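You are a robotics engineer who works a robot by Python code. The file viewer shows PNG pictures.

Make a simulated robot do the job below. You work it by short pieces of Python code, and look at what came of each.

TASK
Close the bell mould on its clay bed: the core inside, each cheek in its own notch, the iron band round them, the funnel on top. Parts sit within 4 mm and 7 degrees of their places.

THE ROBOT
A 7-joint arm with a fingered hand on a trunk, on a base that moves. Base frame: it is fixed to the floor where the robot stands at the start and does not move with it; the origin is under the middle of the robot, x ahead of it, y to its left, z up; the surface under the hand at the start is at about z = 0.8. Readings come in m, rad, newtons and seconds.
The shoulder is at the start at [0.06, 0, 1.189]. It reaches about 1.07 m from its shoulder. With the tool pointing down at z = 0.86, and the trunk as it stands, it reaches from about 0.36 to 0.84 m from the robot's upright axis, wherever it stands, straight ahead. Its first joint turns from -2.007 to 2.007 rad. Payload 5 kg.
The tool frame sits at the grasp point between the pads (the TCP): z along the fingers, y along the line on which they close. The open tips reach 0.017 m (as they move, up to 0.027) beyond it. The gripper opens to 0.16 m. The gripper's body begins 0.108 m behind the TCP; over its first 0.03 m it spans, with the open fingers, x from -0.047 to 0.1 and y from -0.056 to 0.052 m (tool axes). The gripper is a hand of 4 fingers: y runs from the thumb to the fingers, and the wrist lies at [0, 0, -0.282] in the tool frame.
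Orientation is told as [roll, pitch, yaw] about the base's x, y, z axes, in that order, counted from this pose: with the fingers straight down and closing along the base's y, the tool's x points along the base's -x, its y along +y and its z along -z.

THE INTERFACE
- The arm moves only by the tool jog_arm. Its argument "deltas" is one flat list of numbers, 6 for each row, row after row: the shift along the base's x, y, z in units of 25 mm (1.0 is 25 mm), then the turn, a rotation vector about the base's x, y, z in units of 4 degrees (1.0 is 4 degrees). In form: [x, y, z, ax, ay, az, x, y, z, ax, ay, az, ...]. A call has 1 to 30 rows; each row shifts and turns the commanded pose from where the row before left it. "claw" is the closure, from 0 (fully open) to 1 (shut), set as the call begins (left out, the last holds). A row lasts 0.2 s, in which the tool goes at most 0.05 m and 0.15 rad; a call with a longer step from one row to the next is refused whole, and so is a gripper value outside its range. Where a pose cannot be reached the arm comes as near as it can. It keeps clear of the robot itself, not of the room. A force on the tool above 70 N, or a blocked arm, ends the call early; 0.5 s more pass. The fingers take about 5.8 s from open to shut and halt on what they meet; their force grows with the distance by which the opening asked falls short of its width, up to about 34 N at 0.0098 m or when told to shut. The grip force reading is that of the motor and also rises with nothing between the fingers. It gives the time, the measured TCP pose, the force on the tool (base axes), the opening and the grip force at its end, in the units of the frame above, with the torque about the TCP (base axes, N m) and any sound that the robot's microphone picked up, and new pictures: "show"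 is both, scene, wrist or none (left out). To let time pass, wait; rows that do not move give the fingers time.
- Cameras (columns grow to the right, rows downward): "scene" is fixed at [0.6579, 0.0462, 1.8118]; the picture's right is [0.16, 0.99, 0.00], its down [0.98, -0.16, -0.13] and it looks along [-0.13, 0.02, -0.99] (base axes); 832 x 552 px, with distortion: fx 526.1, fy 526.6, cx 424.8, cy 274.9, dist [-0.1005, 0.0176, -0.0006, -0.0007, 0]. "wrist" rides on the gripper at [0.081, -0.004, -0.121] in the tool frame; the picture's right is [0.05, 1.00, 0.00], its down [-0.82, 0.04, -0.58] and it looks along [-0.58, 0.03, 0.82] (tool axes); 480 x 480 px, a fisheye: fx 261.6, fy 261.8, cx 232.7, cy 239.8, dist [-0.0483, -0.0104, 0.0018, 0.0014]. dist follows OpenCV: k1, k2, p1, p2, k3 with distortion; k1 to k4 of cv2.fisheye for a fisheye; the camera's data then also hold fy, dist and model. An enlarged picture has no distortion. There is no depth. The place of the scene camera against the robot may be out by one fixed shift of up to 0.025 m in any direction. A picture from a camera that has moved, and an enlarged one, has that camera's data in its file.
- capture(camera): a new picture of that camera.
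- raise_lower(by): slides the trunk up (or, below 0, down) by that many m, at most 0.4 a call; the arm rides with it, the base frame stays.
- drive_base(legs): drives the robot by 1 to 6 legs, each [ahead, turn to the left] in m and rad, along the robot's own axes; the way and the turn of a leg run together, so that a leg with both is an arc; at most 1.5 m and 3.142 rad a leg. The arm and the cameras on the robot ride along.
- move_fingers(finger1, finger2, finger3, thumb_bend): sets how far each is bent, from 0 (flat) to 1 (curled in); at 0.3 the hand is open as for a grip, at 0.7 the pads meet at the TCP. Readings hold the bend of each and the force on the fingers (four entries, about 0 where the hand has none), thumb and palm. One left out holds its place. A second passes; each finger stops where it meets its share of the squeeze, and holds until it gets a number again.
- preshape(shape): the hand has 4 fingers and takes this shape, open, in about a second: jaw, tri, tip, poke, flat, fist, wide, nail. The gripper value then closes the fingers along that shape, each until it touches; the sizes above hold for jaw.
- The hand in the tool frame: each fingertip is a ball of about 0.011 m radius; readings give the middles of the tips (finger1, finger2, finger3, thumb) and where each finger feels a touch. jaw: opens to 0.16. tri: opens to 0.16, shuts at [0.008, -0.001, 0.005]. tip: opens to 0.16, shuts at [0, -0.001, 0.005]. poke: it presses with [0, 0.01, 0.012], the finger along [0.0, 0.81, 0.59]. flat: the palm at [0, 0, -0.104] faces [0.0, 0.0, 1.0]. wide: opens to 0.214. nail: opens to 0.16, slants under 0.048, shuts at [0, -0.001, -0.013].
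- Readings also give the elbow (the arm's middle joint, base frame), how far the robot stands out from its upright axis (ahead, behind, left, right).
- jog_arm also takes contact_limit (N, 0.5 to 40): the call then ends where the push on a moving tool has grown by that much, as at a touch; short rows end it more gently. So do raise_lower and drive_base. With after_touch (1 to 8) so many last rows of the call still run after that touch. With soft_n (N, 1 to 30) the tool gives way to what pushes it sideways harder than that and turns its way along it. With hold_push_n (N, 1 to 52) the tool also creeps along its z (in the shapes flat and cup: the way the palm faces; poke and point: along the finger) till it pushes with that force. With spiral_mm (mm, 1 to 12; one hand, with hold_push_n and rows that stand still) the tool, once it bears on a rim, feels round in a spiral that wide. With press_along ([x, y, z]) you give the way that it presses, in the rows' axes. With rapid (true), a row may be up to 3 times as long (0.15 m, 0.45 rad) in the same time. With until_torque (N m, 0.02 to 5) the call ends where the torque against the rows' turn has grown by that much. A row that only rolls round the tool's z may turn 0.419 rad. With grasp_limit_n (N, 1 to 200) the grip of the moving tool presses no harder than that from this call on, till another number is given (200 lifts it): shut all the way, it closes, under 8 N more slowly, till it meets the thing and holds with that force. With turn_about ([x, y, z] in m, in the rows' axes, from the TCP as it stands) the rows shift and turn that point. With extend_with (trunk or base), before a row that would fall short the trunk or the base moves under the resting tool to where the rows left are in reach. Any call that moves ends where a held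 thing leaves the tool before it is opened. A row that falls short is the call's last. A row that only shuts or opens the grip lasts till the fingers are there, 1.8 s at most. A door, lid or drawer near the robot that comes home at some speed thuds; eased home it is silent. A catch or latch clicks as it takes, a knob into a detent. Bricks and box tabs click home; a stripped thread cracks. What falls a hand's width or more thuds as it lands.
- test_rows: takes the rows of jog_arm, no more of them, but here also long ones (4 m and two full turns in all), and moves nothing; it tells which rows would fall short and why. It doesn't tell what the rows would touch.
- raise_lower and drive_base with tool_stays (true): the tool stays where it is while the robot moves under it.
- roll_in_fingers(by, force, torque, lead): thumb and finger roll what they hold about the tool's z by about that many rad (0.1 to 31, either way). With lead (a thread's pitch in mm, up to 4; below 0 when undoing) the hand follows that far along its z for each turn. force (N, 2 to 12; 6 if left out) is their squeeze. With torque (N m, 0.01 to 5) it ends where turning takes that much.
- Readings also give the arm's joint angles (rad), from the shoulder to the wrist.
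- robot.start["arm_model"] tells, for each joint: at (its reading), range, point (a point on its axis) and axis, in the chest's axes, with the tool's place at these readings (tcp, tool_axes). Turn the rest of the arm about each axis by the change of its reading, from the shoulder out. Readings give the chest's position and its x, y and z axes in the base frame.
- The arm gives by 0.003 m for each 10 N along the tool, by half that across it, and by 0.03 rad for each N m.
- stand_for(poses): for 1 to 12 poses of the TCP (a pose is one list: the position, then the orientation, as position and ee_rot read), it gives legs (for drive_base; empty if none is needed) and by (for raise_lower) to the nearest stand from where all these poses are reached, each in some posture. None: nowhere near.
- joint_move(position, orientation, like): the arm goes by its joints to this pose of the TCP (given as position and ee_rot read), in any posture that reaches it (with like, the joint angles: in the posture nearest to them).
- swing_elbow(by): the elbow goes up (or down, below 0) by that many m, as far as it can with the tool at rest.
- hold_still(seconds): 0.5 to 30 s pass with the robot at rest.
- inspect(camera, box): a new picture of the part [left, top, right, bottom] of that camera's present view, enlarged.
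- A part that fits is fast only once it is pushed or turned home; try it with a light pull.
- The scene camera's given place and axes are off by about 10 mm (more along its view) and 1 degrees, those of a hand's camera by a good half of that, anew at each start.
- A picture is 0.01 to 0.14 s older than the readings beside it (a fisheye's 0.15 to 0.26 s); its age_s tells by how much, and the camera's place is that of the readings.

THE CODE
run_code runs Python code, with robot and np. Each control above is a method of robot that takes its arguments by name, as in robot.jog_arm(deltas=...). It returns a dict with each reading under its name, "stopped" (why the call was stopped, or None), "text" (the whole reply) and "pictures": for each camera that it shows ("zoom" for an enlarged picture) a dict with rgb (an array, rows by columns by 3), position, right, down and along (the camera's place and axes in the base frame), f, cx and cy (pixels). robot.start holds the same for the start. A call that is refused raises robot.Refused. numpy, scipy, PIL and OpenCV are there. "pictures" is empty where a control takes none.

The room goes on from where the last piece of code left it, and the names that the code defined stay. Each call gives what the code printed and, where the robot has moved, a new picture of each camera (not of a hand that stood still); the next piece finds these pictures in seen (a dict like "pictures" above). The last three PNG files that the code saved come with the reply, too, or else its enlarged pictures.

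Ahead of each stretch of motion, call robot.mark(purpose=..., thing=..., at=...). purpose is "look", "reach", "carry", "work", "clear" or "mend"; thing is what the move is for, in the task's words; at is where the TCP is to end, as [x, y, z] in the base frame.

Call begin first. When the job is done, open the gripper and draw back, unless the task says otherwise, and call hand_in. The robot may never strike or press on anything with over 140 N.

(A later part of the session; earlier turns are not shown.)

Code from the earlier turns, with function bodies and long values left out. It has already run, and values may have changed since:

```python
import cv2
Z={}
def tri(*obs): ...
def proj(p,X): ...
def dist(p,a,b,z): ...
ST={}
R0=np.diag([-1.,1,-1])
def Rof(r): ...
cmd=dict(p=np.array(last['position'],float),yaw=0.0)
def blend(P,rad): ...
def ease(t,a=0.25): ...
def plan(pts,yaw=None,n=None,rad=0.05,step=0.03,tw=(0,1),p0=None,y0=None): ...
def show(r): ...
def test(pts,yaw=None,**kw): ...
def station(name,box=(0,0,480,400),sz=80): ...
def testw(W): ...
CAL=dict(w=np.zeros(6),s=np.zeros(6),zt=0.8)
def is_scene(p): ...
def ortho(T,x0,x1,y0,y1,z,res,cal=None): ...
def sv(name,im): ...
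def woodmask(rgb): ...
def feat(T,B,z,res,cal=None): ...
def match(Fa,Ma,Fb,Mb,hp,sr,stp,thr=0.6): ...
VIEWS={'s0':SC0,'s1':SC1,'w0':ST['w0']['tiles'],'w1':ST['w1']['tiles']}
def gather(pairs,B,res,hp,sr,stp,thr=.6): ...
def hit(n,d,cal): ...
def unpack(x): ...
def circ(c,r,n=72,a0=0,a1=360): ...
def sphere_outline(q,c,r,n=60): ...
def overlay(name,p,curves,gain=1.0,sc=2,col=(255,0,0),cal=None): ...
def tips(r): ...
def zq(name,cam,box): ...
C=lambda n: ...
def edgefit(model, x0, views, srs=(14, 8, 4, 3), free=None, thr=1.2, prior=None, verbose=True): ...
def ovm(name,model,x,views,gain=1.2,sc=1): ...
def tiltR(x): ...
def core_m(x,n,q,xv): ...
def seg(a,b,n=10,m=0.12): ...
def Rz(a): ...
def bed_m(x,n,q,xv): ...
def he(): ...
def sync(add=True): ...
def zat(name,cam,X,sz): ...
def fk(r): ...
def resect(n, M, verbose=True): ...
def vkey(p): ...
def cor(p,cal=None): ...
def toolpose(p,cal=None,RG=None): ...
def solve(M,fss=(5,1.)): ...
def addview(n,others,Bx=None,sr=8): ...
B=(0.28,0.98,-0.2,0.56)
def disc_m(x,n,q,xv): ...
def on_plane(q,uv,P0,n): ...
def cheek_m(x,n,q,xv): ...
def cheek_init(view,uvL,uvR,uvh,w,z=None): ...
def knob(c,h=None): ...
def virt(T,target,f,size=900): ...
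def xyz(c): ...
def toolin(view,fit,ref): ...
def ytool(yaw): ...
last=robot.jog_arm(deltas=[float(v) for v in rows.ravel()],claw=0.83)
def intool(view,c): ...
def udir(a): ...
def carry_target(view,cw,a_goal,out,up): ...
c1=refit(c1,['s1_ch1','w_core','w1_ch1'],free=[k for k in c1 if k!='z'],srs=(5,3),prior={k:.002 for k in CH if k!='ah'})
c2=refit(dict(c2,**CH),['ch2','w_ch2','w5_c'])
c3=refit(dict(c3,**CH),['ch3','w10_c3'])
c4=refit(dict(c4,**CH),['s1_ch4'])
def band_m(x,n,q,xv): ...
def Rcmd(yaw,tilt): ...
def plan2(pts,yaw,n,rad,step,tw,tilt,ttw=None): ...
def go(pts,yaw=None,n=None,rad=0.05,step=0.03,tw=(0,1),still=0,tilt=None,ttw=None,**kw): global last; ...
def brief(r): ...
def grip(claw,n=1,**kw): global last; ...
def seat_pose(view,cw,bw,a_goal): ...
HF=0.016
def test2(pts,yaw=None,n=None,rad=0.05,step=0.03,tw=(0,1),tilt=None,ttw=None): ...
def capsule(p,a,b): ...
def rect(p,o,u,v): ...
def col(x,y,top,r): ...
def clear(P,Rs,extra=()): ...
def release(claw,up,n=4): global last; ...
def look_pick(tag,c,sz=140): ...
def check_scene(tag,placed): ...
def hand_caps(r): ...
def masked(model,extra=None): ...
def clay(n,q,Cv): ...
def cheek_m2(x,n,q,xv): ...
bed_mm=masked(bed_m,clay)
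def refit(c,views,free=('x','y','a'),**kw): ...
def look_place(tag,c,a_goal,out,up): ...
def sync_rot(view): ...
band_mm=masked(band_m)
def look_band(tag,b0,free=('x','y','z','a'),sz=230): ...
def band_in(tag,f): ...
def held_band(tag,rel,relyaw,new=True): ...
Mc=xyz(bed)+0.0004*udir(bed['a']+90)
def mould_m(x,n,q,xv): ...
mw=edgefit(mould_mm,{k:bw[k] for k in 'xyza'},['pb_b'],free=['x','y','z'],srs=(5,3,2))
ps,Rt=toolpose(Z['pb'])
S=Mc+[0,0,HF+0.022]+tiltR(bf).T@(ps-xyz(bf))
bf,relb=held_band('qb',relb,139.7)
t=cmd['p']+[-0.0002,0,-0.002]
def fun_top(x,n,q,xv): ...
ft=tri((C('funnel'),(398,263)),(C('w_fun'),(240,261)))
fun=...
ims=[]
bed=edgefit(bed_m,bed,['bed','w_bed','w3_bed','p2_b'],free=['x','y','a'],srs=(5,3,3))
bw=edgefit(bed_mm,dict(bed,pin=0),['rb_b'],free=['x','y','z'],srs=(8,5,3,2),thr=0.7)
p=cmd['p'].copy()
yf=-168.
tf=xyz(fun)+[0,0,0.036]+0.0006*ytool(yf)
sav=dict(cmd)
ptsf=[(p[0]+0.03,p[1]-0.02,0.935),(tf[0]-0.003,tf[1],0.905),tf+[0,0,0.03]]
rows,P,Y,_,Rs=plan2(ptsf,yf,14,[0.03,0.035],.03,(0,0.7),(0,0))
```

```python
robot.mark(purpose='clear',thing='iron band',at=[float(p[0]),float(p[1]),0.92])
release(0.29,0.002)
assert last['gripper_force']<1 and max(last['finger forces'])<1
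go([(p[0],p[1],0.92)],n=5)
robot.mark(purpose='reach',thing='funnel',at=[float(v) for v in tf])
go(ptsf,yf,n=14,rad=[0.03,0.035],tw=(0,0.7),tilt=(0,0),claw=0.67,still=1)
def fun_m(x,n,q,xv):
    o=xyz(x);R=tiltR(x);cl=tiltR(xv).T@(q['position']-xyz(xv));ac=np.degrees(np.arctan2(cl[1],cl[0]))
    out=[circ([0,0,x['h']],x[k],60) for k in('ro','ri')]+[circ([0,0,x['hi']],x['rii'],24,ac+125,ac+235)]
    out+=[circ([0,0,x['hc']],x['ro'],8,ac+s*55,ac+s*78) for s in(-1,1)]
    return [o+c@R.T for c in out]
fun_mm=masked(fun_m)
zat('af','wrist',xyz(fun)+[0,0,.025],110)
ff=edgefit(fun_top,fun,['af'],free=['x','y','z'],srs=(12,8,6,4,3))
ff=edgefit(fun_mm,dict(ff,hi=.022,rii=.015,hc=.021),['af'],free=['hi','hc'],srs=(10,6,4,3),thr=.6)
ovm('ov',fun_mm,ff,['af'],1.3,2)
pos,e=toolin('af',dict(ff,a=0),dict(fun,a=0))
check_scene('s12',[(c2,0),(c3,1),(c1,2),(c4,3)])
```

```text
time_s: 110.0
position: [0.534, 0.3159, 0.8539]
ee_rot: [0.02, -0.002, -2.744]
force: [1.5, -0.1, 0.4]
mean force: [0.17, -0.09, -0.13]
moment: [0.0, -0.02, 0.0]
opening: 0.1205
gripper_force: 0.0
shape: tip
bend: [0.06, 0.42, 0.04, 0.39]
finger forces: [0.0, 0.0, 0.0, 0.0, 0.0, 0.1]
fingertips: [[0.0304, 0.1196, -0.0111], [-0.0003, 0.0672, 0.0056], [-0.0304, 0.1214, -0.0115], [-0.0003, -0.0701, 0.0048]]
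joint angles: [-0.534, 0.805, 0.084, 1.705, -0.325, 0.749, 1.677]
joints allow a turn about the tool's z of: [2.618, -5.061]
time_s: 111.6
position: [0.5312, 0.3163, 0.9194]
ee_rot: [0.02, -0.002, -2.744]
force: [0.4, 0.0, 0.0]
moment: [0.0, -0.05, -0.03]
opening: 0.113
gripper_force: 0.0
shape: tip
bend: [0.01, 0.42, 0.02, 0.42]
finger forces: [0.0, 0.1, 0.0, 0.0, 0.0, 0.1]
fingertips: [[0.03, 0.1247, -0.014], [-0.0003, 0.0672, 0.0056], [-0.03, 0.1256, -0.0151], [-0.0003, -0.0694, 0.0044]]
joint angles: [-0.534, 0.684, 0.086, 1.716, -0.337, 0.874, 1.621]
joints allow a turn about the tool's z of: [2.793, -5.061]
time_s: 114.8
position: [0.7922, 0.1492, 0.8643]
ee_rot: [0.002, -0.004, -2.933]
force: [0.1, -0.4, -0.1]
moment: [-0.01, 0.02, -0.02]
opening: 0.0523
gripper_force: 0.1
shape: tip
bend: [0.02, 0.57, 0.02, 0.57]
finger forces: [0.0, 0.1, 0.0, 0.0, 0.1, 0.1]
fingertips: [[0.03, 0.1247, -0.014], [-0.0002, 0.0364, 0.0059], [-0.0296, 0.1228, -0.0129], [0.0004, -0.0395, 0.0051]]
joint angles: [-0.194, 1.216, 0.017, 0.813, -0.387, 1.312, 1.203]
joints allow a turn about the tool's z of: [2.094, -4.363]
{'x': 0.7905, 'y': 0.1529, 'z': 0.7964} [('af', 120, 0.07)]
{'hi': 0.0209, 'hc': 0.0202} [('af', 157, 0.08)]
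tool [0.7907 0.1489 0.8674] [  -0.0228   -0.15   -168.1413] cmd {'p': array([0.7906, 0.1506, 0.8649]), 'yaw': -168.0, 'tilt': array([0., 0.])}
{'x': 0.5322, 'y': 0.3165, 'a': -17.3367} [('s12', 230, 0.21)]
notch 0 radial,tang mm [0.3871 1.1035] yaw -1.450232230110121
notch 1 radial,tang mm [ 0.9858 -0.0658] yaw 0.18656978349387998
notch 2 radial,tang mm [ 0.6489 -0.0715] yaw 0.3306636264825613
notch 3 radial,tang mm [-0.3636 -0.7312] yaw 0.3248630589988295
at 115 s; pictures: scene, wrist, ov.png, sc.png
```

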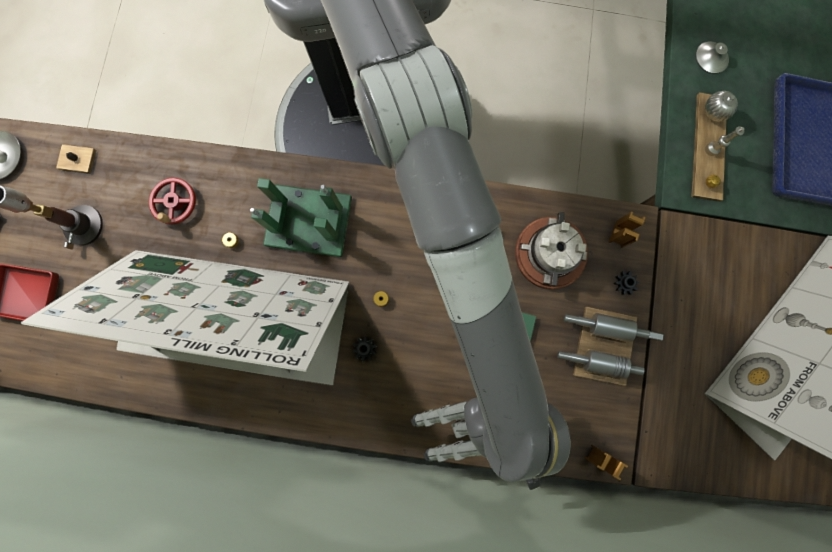

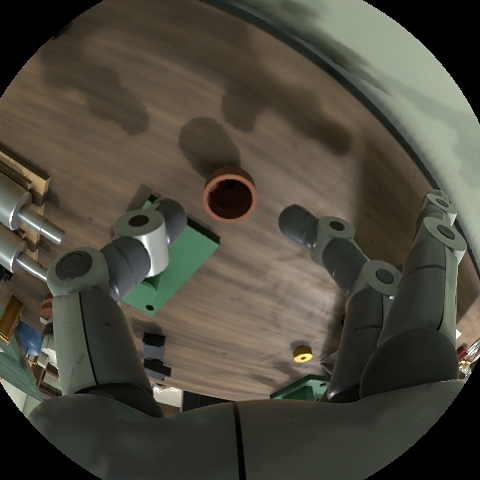

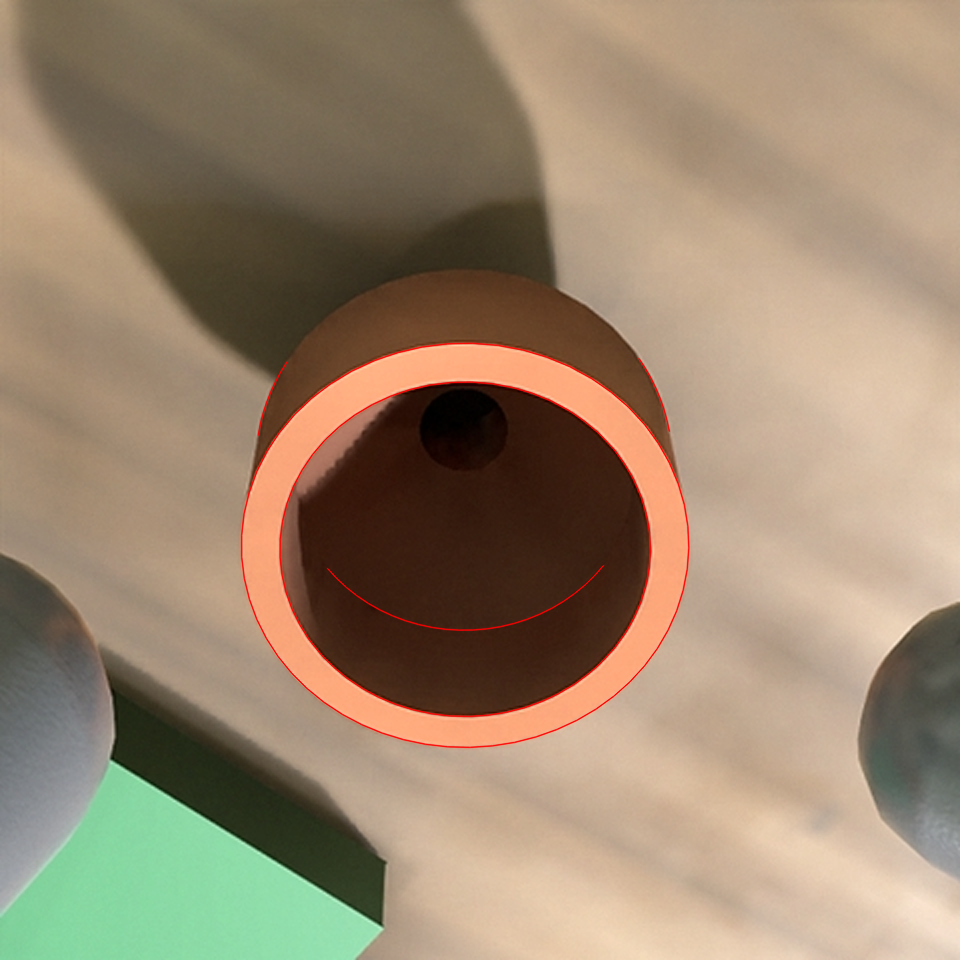

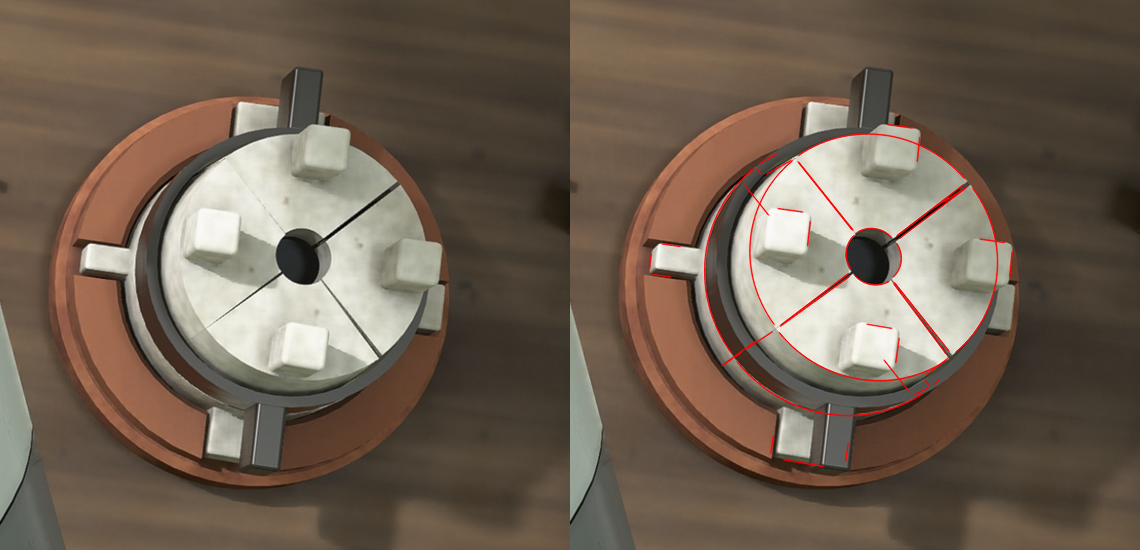

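```python
def fixview(n,box=(80,0,400,320)):
    station(n,box=box);VIEWS[n]=ST[n]['tiles']
    for sr in (9,4):
        Mn,_=gather([('s0',n),('s1',n)],B,0.0005,22,sr,20,.6);x=resect(n,Mn);k=vkey(VIEWS[n][0]);CAL['v'][k]=CAL['v'].get(k,np.zeros(6))+x
fixview('w13')
ff=edgefit(fun_top,fun,['af'],free=['x','y','z'],srs=(12,8,6,4,3))
fun=edgefit(fun_top,fun,['funnel','w_fun','w1_fun','w10_fun','w11_fun','af'],free=['x','y','h','ro','ri'],srs=(6,4,3))
fun=edgefit(fun_mm,dict(fun,hi=.021,rii=fun['ri'],hc=.0205),['af'],free=['hi','hc'],srs=(6,4,3),thr=.6)
cmd['p']=toolpose(Z['af'])[0];print(cmd['p'])
tf=xyz(fun)+[0,0,0.036]+0.0006*ytool(yf)
go([tf+[0,0,0.018],tf],n=6,rad=0.01,still=1,claw=0.70)
zat('bf','wrist',xyz(fun)+[0,0,.025],130)
ff=edgefit(fun_mm,fun,['bf'],free=['x','y','z'],srs=(12,8,6,4,3),thr=.6)
def fun_in(tag,f):
    ps,Rt=toolpose(Z[tag]);r=Rt.T@(xyz(f)+tiltR(f)@[0,0,f['h']]-ps);print('funnel top in tool',r);return r
fun_in('bf',ff);ovm('ov',fun_mm,ff,['bf'],1.3,2)
```

```text
cam in tool [ 0.08   -0.0051 -0.1215] [-0.5759  0.0283  0.817 ] [0.0509 0.9987 0.0014]
w13 753 shift mm [-0.1531 -1.4564  2.2141] rot deg [-0.0353  0.015   0.0634] sd [0.0639 0.0999 0.0695 0.3588 0.3227 0.1459]
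w13 736 shift mm [-0.0087  0.1027  0.0546] rot deg [-0.0221 -0.0066  0.005 ] sd [0.0628 0.0995 0.0661 0.353  0.3143 0.1396]
{'x': 0.7904, 'y': 0.1513, 'z': 0.7987} [('af', 120, 0.07)]
{'x': 0.7905, 'y': 0.1512, 'h': 0.0361, 'ro': 0.018, 'ri': 0.0149} [('funnel', 120, 0.49), ('w_fun', 120, 0.07), ('w1_fun', 111, 0.12), ('w10_fun', 99, 0.11), ('w11_fun', 120, 0.34), ('af', 120, 0.53)]
{'hi': 0.021, 'hc': 0.0205} [('af', 159, 0.53)]
[0.7905 0.1491 0.8672]
time_s: 116.2
position: [0.7908, 0.1514, 0.8322]
ee_rot: [0.002, -0.002, -2.935]
force: [-0.5, -1.2, -1.3]
moment: [0.02, 0.03, 0.0]
opening: 0.0479
gripper_force: 0.1
shape: tip
bend: [0.01, 0.58, 0.03, 0.58]
finger forces: [0.0, 0.1, 0.1, 0.0, 0.0, 0.0]
fingertips: [[0.0297, 0.1248, -0.0151], [-0.0005, 0.0352, 0.0077], [-0.0308, 0.1223, -0.0117], [0.0, -0.0371, 0.0037]]
joint angles: [-0.197, 1.272, 0.016, 0.791, -0.374, 1.274, 1.22]
joints allow a turn about the tool's z of: [2.094, -4.363]
{'x': 0.7901, 'y': 0.1525, 'z': 0.7977} [('bf', 151, 0.08)]
funnel top in tool [ 0.0001  0.0002 -0.0011]
at 116 s; pictures: scene, wrist, ov.png
```

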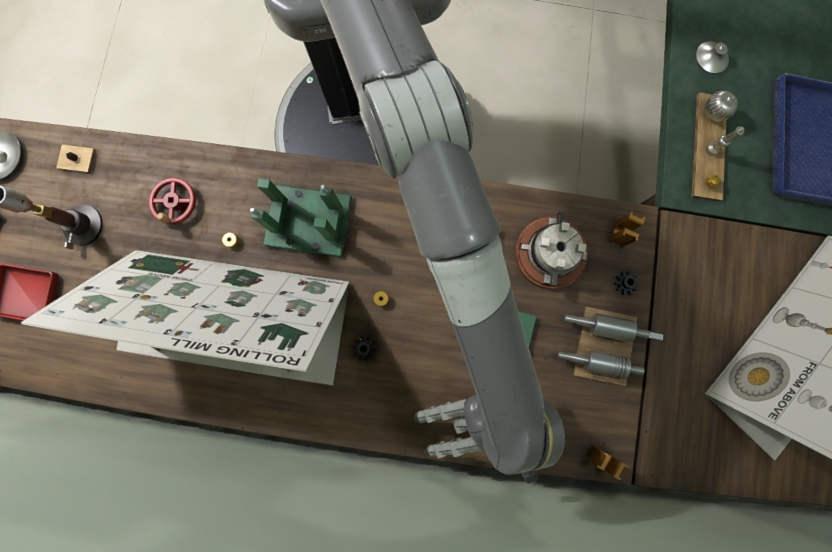

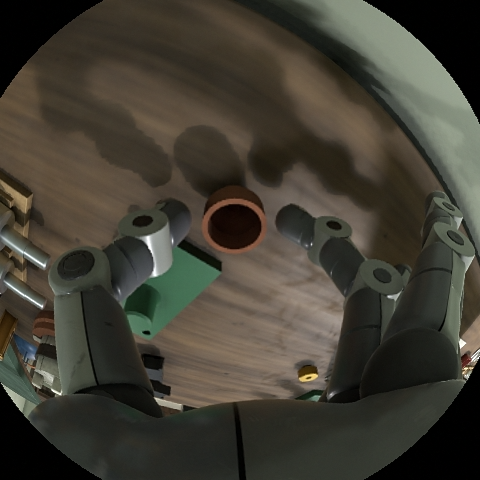

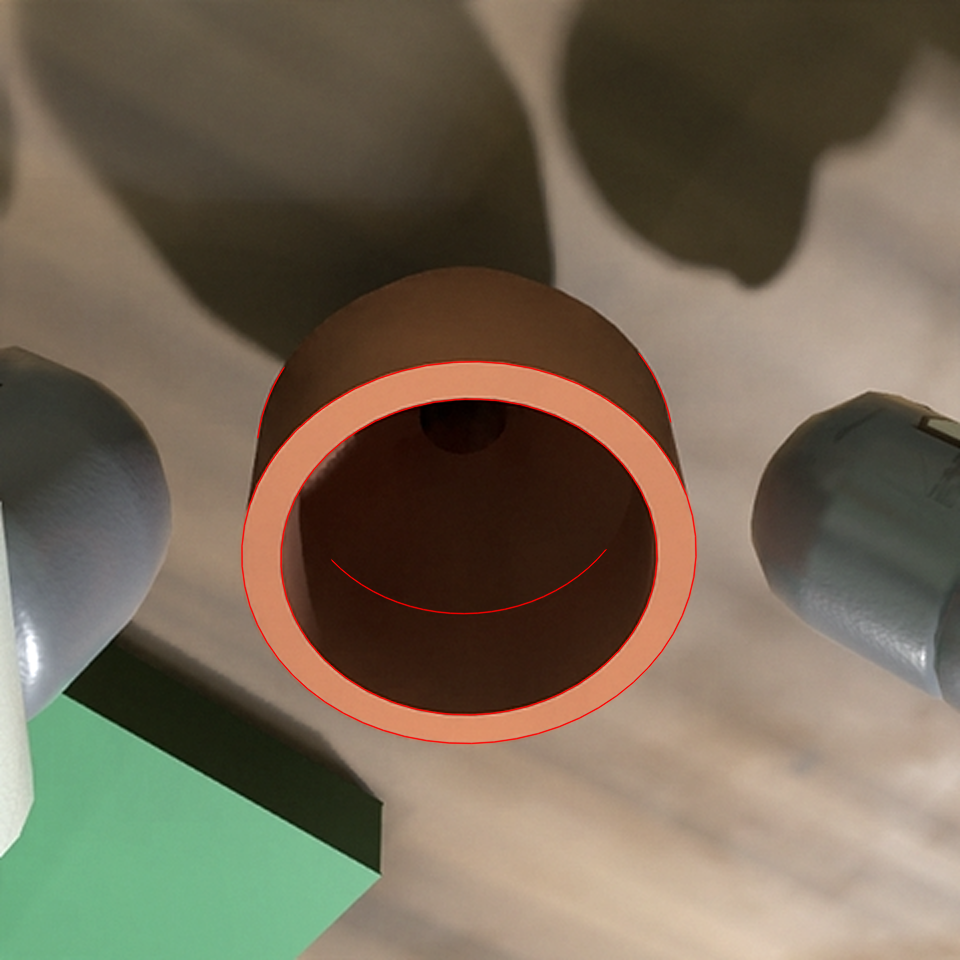

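```python
cmd['p']=toolpose(Z['bf'])[0]+xyz(fun)-xyz(ff)
grip(1.0,grasp_limit_n=9)
def held_fun(tag,rel):
    zq(tag,'wrist',[170,155,300,285]);ps,Rt=toolpose(Z[tag]);X=ps+Rt@np.array(rel)-[0,0,fun['h']]
    f=edgefit(fun_mm,dict(fun,x=X[0],y=X[1],z=X[2],ax=0,ay=0),[tag],free=['x','y','z'],srs=(9,8,6),thr=.6,verbose=False)
    f=edgefit(fun_mm,f,[tag],free=['x','y','z','ax','ay'],srs=(6,4,3,2),thr=.6)
    return f,fun_in(tag,f)
ff,relf=held_fun('gf',[0,-0.0003,-0.0015]);ovm('a',fun_mm,ff,['gf'],1.3,2)
assert 0.028<last['opening']<0.042 and last['gripper_force']>6 and abs(relf[0])<0.002 and np.hypot(ff['ax'],ff['ay'])<4
yf2=bed['a']-135;Mc=xyz(bed)+0.0006*udir(bed['a']+90)
t=Mc+[0,0,HF+0.060+0.007+fun['h']]-Rcmd(yf2,(0,0)).as_matrix()@R0@relf;print(t)
robot.mark(purpose='carry',thing='funnel',at=[float(v) for v in t-[0,0,0.015]])
p=cmd['p'].copy()
go([(p[0]-0.01,p[1]+0.005,0.955),(t[0],t[1],0.955),t],yf2,n=19,rad=[0.09,0.028],tw=(0.35,0.85),still=1)
ff,relf=held_fun('pf',relf)
def notclay(n,q,Cv):
    f=cv2.GaussianBlur(Z[n]['rgb'],(0,0),1).astype(float)+1
    uv=proj(q,Cv);fo=np.concatenate([proj(q,circ(xyz(ff)+[0,0,h],r+.001)) for h,r in((0,.0075),(.008,.012),(.02,.018),(.036,.018))]).astype(np.float32)
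    H=cv2.convexHull(fo);return np.array([cv2.pointPolygonTest(H,(float(a),float(b)),False)<0 for a,b in uv])
CHO=[(.0004,.0004),(.0009,0),(.0006,0),(-.0003,-.0005)];mould_mm=masked(mould_m,notclay)
def look_mould(tag):
    zat(tag,'wrist',xyz(bed)+[0,0,0.05],200)
    bw=edgefit(bed_mm,dict(bed,pin=0),[tag],free=['x','y','z'],srs=(8,5,3,2),thr=0.7)
    mw=edgefit(mould_mm,{k:bw[k] for k in 'xyza'},[tag],free=['x','y','z'],srs=(5,3,2))
    print('funnel - bed',(xyz(ff)-xyz(bw))*1000,'funnel - mould',(xyz(ff)-xyz(mw))*1000)
    return bw,mw
bw,mw=look_mould('pf_b')
sv('ov',np.concatenate([overlay(None,Z['pf'],fun_mm(ff,'pf',C('pf'),ff),1.1,2),overlay(None,Z['pf_b'],bed_mm(bw,'pf_b',C('pf_b'),bw)+mould_mm(mw,'pf_b',C('pf_b'),mw),1.1,2,col=(0,255,255))],1))
```

```text
time_s: 117.7
position: [0.7906, 0.1513, 0.8322]
ee_rot: [0.002, -0.002, -2.935]
force: [0.4, 0.7, 0.3]
mean force: [-0.09, 0.12, 0.1]
moment: [0.0, 0.0, 0.0]
opening: 0.0332
gripper_force: 8.8
shape: tip
bend: [0.12, 0.63, 0.14, 0.62]
finger forces: [0.0, 7.1, 0.0, 0.1, 7.2, 0.0]
fingertips: [[0.0301, 0.1135, -0.0055], [0.0001, 0.0257, 0.0062], [-0.0294, 0.1103, -0.0017], [-0.0006, -0.0278, 0.0037]]
touch: [-, [-0.0016, 0.0176, 0.0059], -, [0.0012, -0.0179, 0.0027]]
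joint angles: [-0.197, 1.272, 0.017, 0.791, -0.374, 1.272, 1.222]
joints allow a turn about the tool's z of: [2.094, -4.363]
{'x': 0.7896, 'y': 0.1527, 'z': 0.8002, 'ax': -0.3363, 'ay': -0.047} [('gf', 105, 0.11)]
funnel top in tool [-0.0002 -0.0003 -0.0037]
[0.5327 0.3169 0.9144]
time_s: 122.1
position: [0.5335, 0.3177, 0.9137]
ee_rot: [0.003, -0.001, -2.658]
force: [-0.9, -0.5, -1.6]
moment: [0.02, -0.02, 0.0]
opening: 0.0332
gripper_force: 8.8
shape: tip
bend: [0.27, 0.63, 0.26, 0.62]
finger forces: [0.1, 7.3, 0.1, 0.1, 7.3, 0.0]
fingertips: [[0.03, 0.095, 0.0053], [0.0001, 0.0257, 0.0062], [-0.0306, 0.0961, 0.0032], [-0.0006, -0.0278, 0.0037]]
touch: [-, [-0.0016, 0.0165, 0.0059], -, [0.001, -0.0186, 0.0041]]
joint angles: [-0.499, 0.698, 0.122, 1.716, -0.347, 0.857, 1.546]
joints allow a turn about the tool's z of: [2.967, -5.061]
{'x': 0.5331, 'y': 0.3187, 'z': 0.8818, 'ax': -0.7777, 'ay': -0.3078} [('pf', 110, 0.13)]
funnel top in tool [-0.0003 -0.0004 -0.0034]
{'x': 0.5329, 'y': 0.3171, 'z': 0.7994} [('pf_b', 80, 0.17)]
{'x': 0.5329, 'y': 0.3174, 'z': 0.7992} [('pf_b', 47, 0.3)]
funnel - bed [ 0.2032  1.6851 82.391 ] funnel - mould [ 0.1982  1.3815 82.6321]
at 122 s; pictures: scene, wrist, a.png, ov.png
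```

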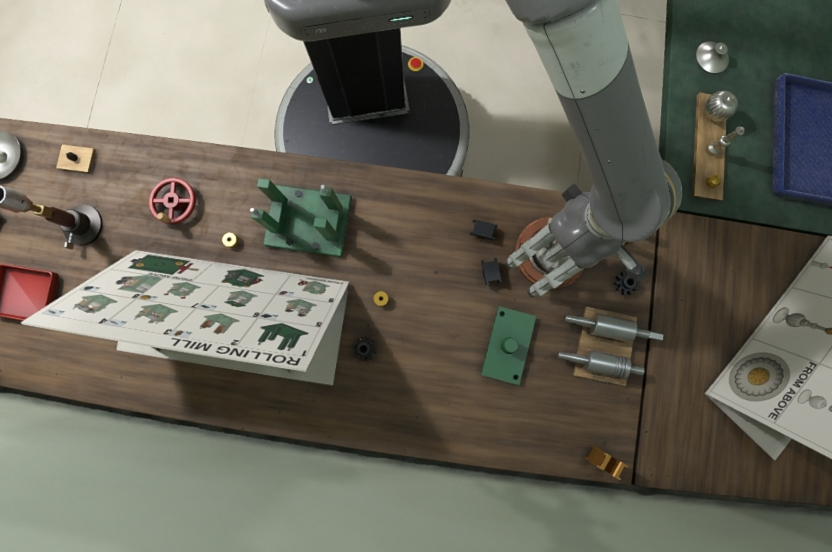

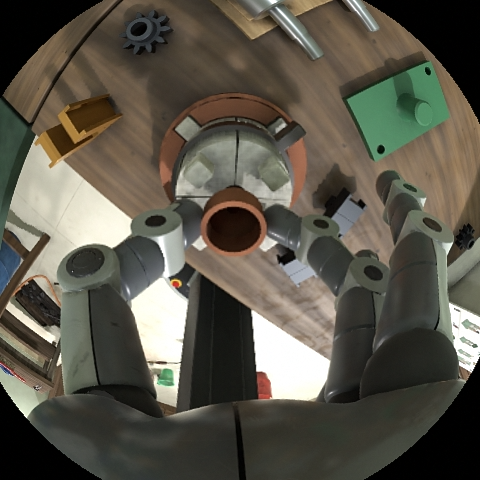

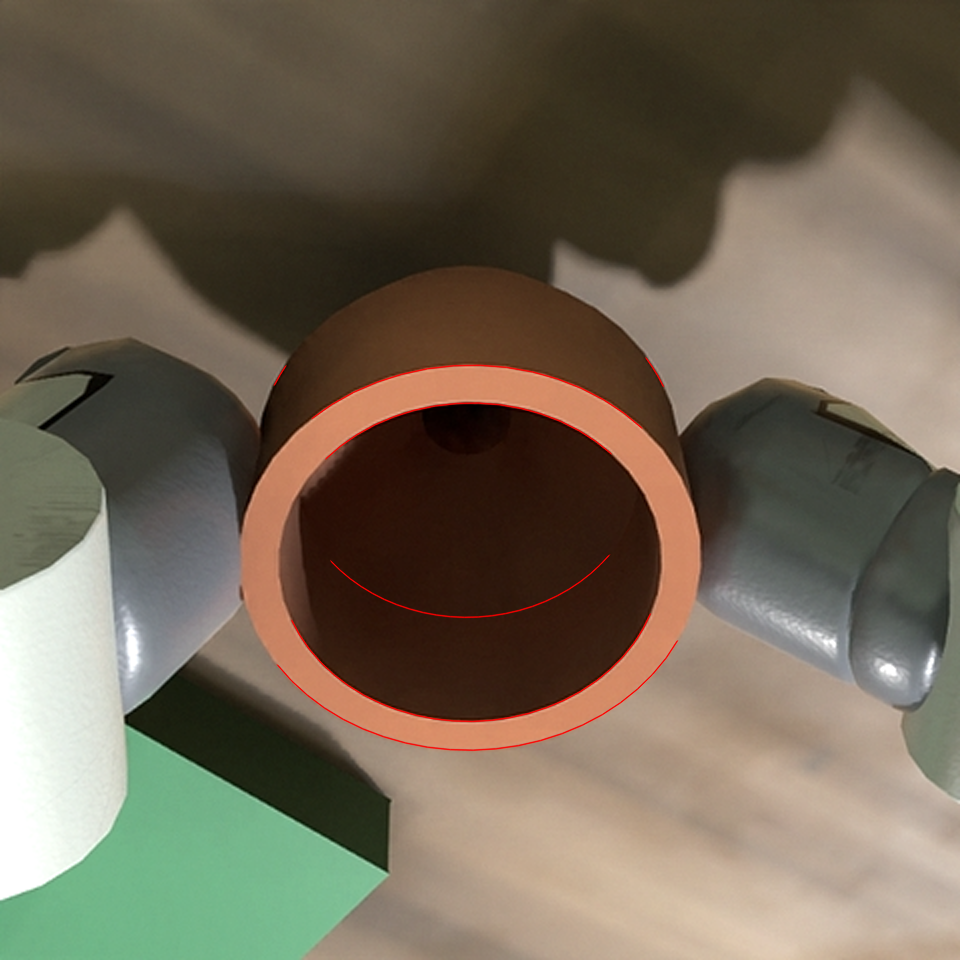

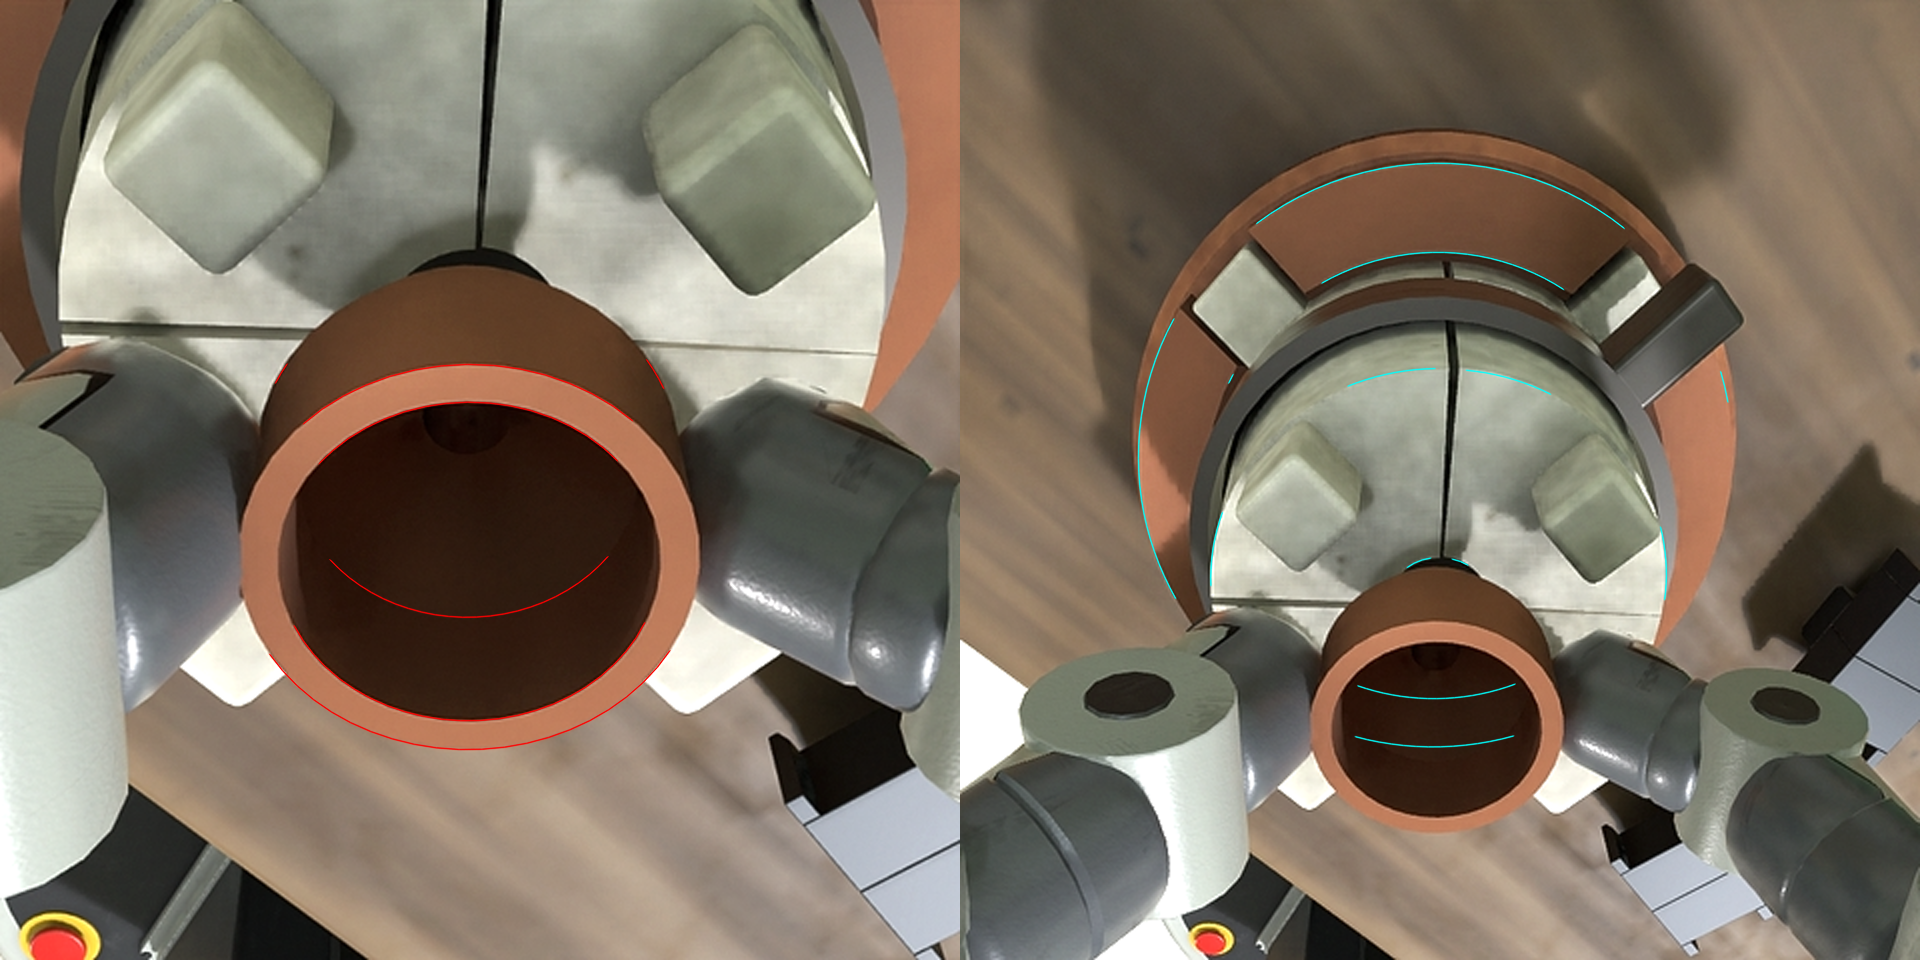

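```python
ref=(xyz(bw)+xyz(mw))/2
cmd['p']=toolpose(Z['pf'])[0]+xyz(bed)-ref;p=cmd['p'].copy()
d=(ref+0.0006*udir(bed['a']+90)-xyz(ff))*[1,1,0];print(d)
go([p+d+[0,0,-0.003],p+d+[0,0,-0.0158]],n=6,rad=0.002,contact_limit=6,still=2)
ff,relf=held_fun('qf',relf)
bw,mw=look_mould('qf_b')
sv('ov',np.concatenate([overlay(None,Z['qf'],fun_mm(ff,'qf',C('qf'),ff),1.1,2),overlay(None,Z['qf_b'],mould_mm(mw,'qf_b',C('qf_b'),mw),1.1,2,col=(0,255,255))],1))
```

```text
[-0.    -0.001 -0.   ]
time_s: 123.8
position: [0.5327, 0.3158, 0.8977]
ee_rot: [0.003, -0.001, -2.658]
force: [-0.1, -1.3, 0.1]
mean force: [-0.02, 0.08, 0.36]
moment: [0.01, -0.02, -0.03]
opening: 0.0332
gripper_force: 9.1
shape: tip
bend: [0.27, 0.63, 0.26, 0.62]
finger forces: [0.0, 7.5, 0.0, 0.0, 7.3, 0.0]
fingertips: [[0.03, 0.095, 0.0053], [0.0001, 0.0257, 0.0062], [-0.0306, 0.0961, 0.0032], [-0.0006, -0.0278, 0.0037]]
touch: [-, [-0.0009, 0.0174, 0.0059], -, [0.0012, -0.0177, 0.0035]]
joint angles: [-0.501, 0.724, 0.117, 1.717, -0.34, 0.822, 1.557]
joints allow a turn about the tool's z of: [2.967, -5.061]
{'x': 0.5331, 'y': 0.3166, 'z': 0.8659, 'ax': -0.7068, 'ay': -0.0845} [('qf', 109, 0.13)]
funnel top in tool [-0.0003 -0.0004 -0.0035]
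{'x': 0.5327, 'y': 0.3163, 'z': 0.8} [('qf_b', 84, 0.24)]
{'x': 0.5329, 'y': 0.3166, 'z': 0.8002} [('qf_b', 52, 0.22)]
funnel - bed [ 0.4016  0.2419 65.8699] funnel - mould [ 0.1853 -0.0086 65.7098]
at 124 s; pictures: scene, wrist, ov.png
```

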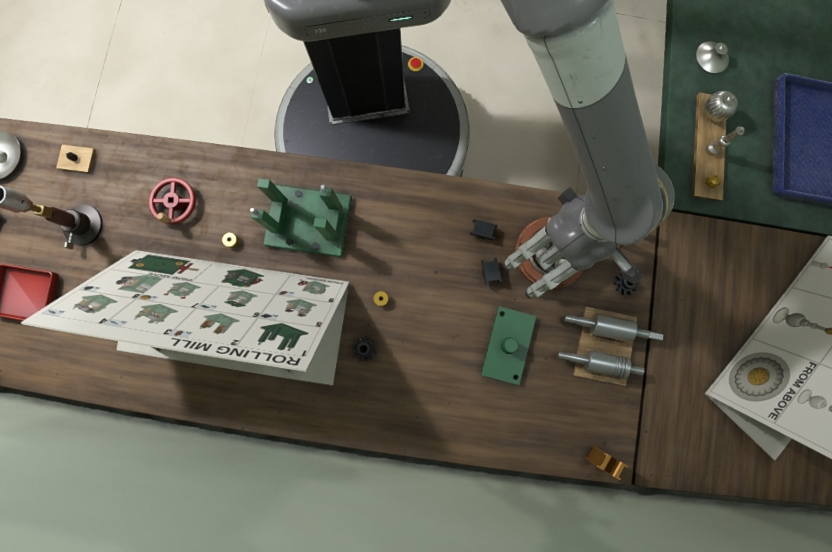

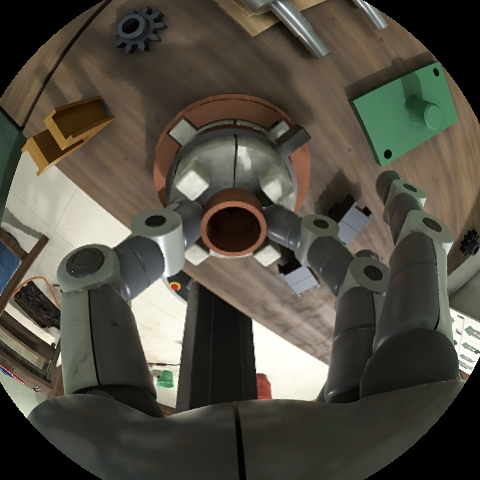

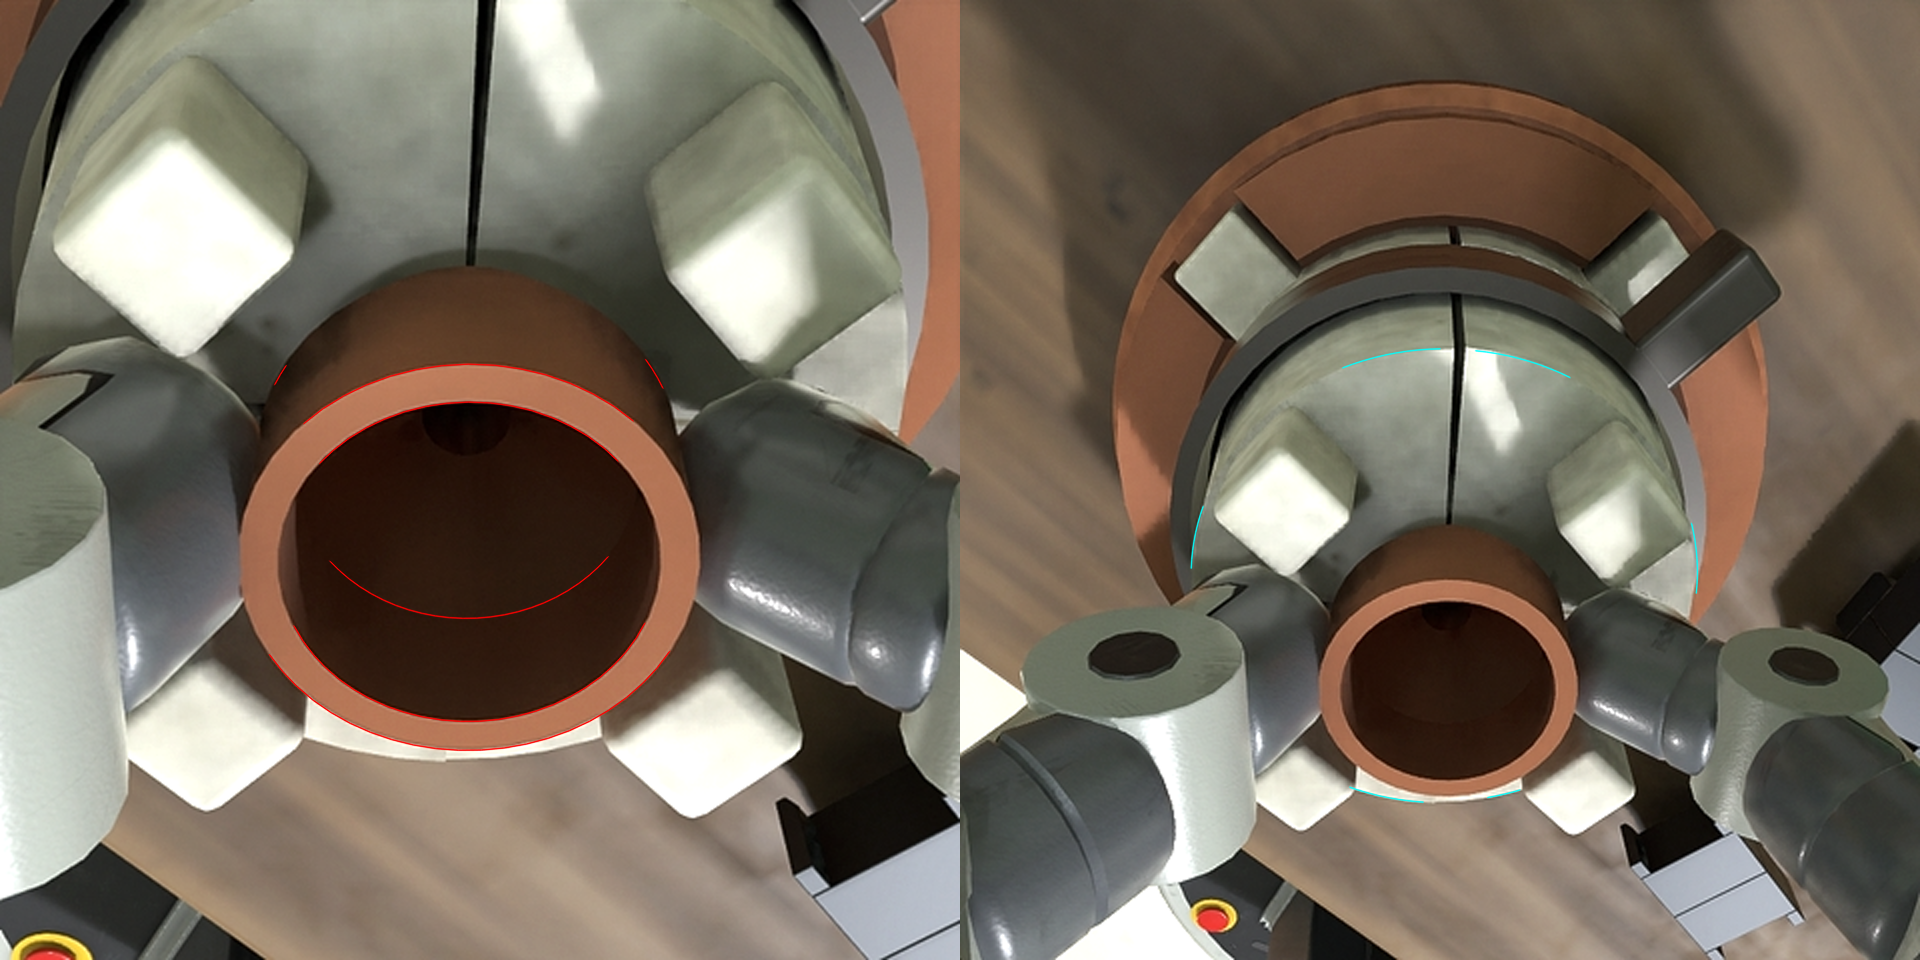

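```python
p=cmd['p'].copy();t=np.array([0.52,0.36,1.06])
robot.mark(purpose='clear',thing='funnel',at=[float(v) for v in t])
release(0.68,0.001)
assert max(last['finger forces'])<1
go([(p[0],p[1],0.97),t],n=12,rad=0.03,claw=0.0,still=6)
zq('fin_s','scene',[505,200,610,300]);zat('fin_w','wrist',xyz(bed)+[0,0,.05],130)
sv('fin',np.concatenate([cv2.resize(Z['fin_s']['rgb'][35:515,150:630],None,fx=2,fy=2,interpolation=cv2.INTER_CUBIC),cv2.resize(Z['fin_w']['rgb'],None,fx=2,fy=2,interpolation=cv2.INTER_CUBIC)],1))
```

```text
time_s: 125.6
position: [0.5327, 0.3159, 0.8976]
ee_rot: [0.003, -0.001, -2.658]
force: [0.6, -0.3, 0.1]
mean force: [-0.31, 0.08, 0.01]
moment: [-0.02, -0.02, 0.01]
opening: 0.0517
gripper_force: 0.1
shape: tip
bend: [0.03, 0.57, 0.02, 0.57]
finger forces: [0.1, 0.0, 0.0, 0.0, 0.0, 0.0]
fingertips: [[0.0297, 0.124, -0.0147], [-0.0003, 0.0366, 0.0062], [-0.0312, 0.1237, -0.013], [-0.0001, -0.0378, 0.0039]]
joint angles: [-0.501, 0.724, 0.117, 1.719, -0.34, 0.822, 1.559]
joints allow a turn about the tool's z of: [2.967, -5.061]
time_s: 129.3
position: [0.5212, 0.358, 1.0582]
ee_rot: [0.003, -0.001, -2.658]
force: [-0.6, -0.2, 0.0]
mean force: [-0.29, 0.24, -0.05]
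moment: [-0.02, 0.02, -0.02]
opening: 0.1589
gripper_force: 0.0
shape: tip
bend: [0.02, 0.3, 0.02, 0.3]
finger forces: [0.0, 0.0, 0.0, 0.1, 0.1, 0.1]
fingertips: [[0.0297, 0.124, -0.0147], [0.0004, 0.0896, 0.0062], [-0.0312, 0.1237, -0.013], [-0.0007, -0.0938, 0.0036]]
joint angles: [-0.571, 0.518, 0.122, 1.59, -0.412, 1.22, 1.466]
joints allow a turn about the tool's z of: [3.316, -4.887]
at 129 s; pictures: scene, wrist, fin.png
```

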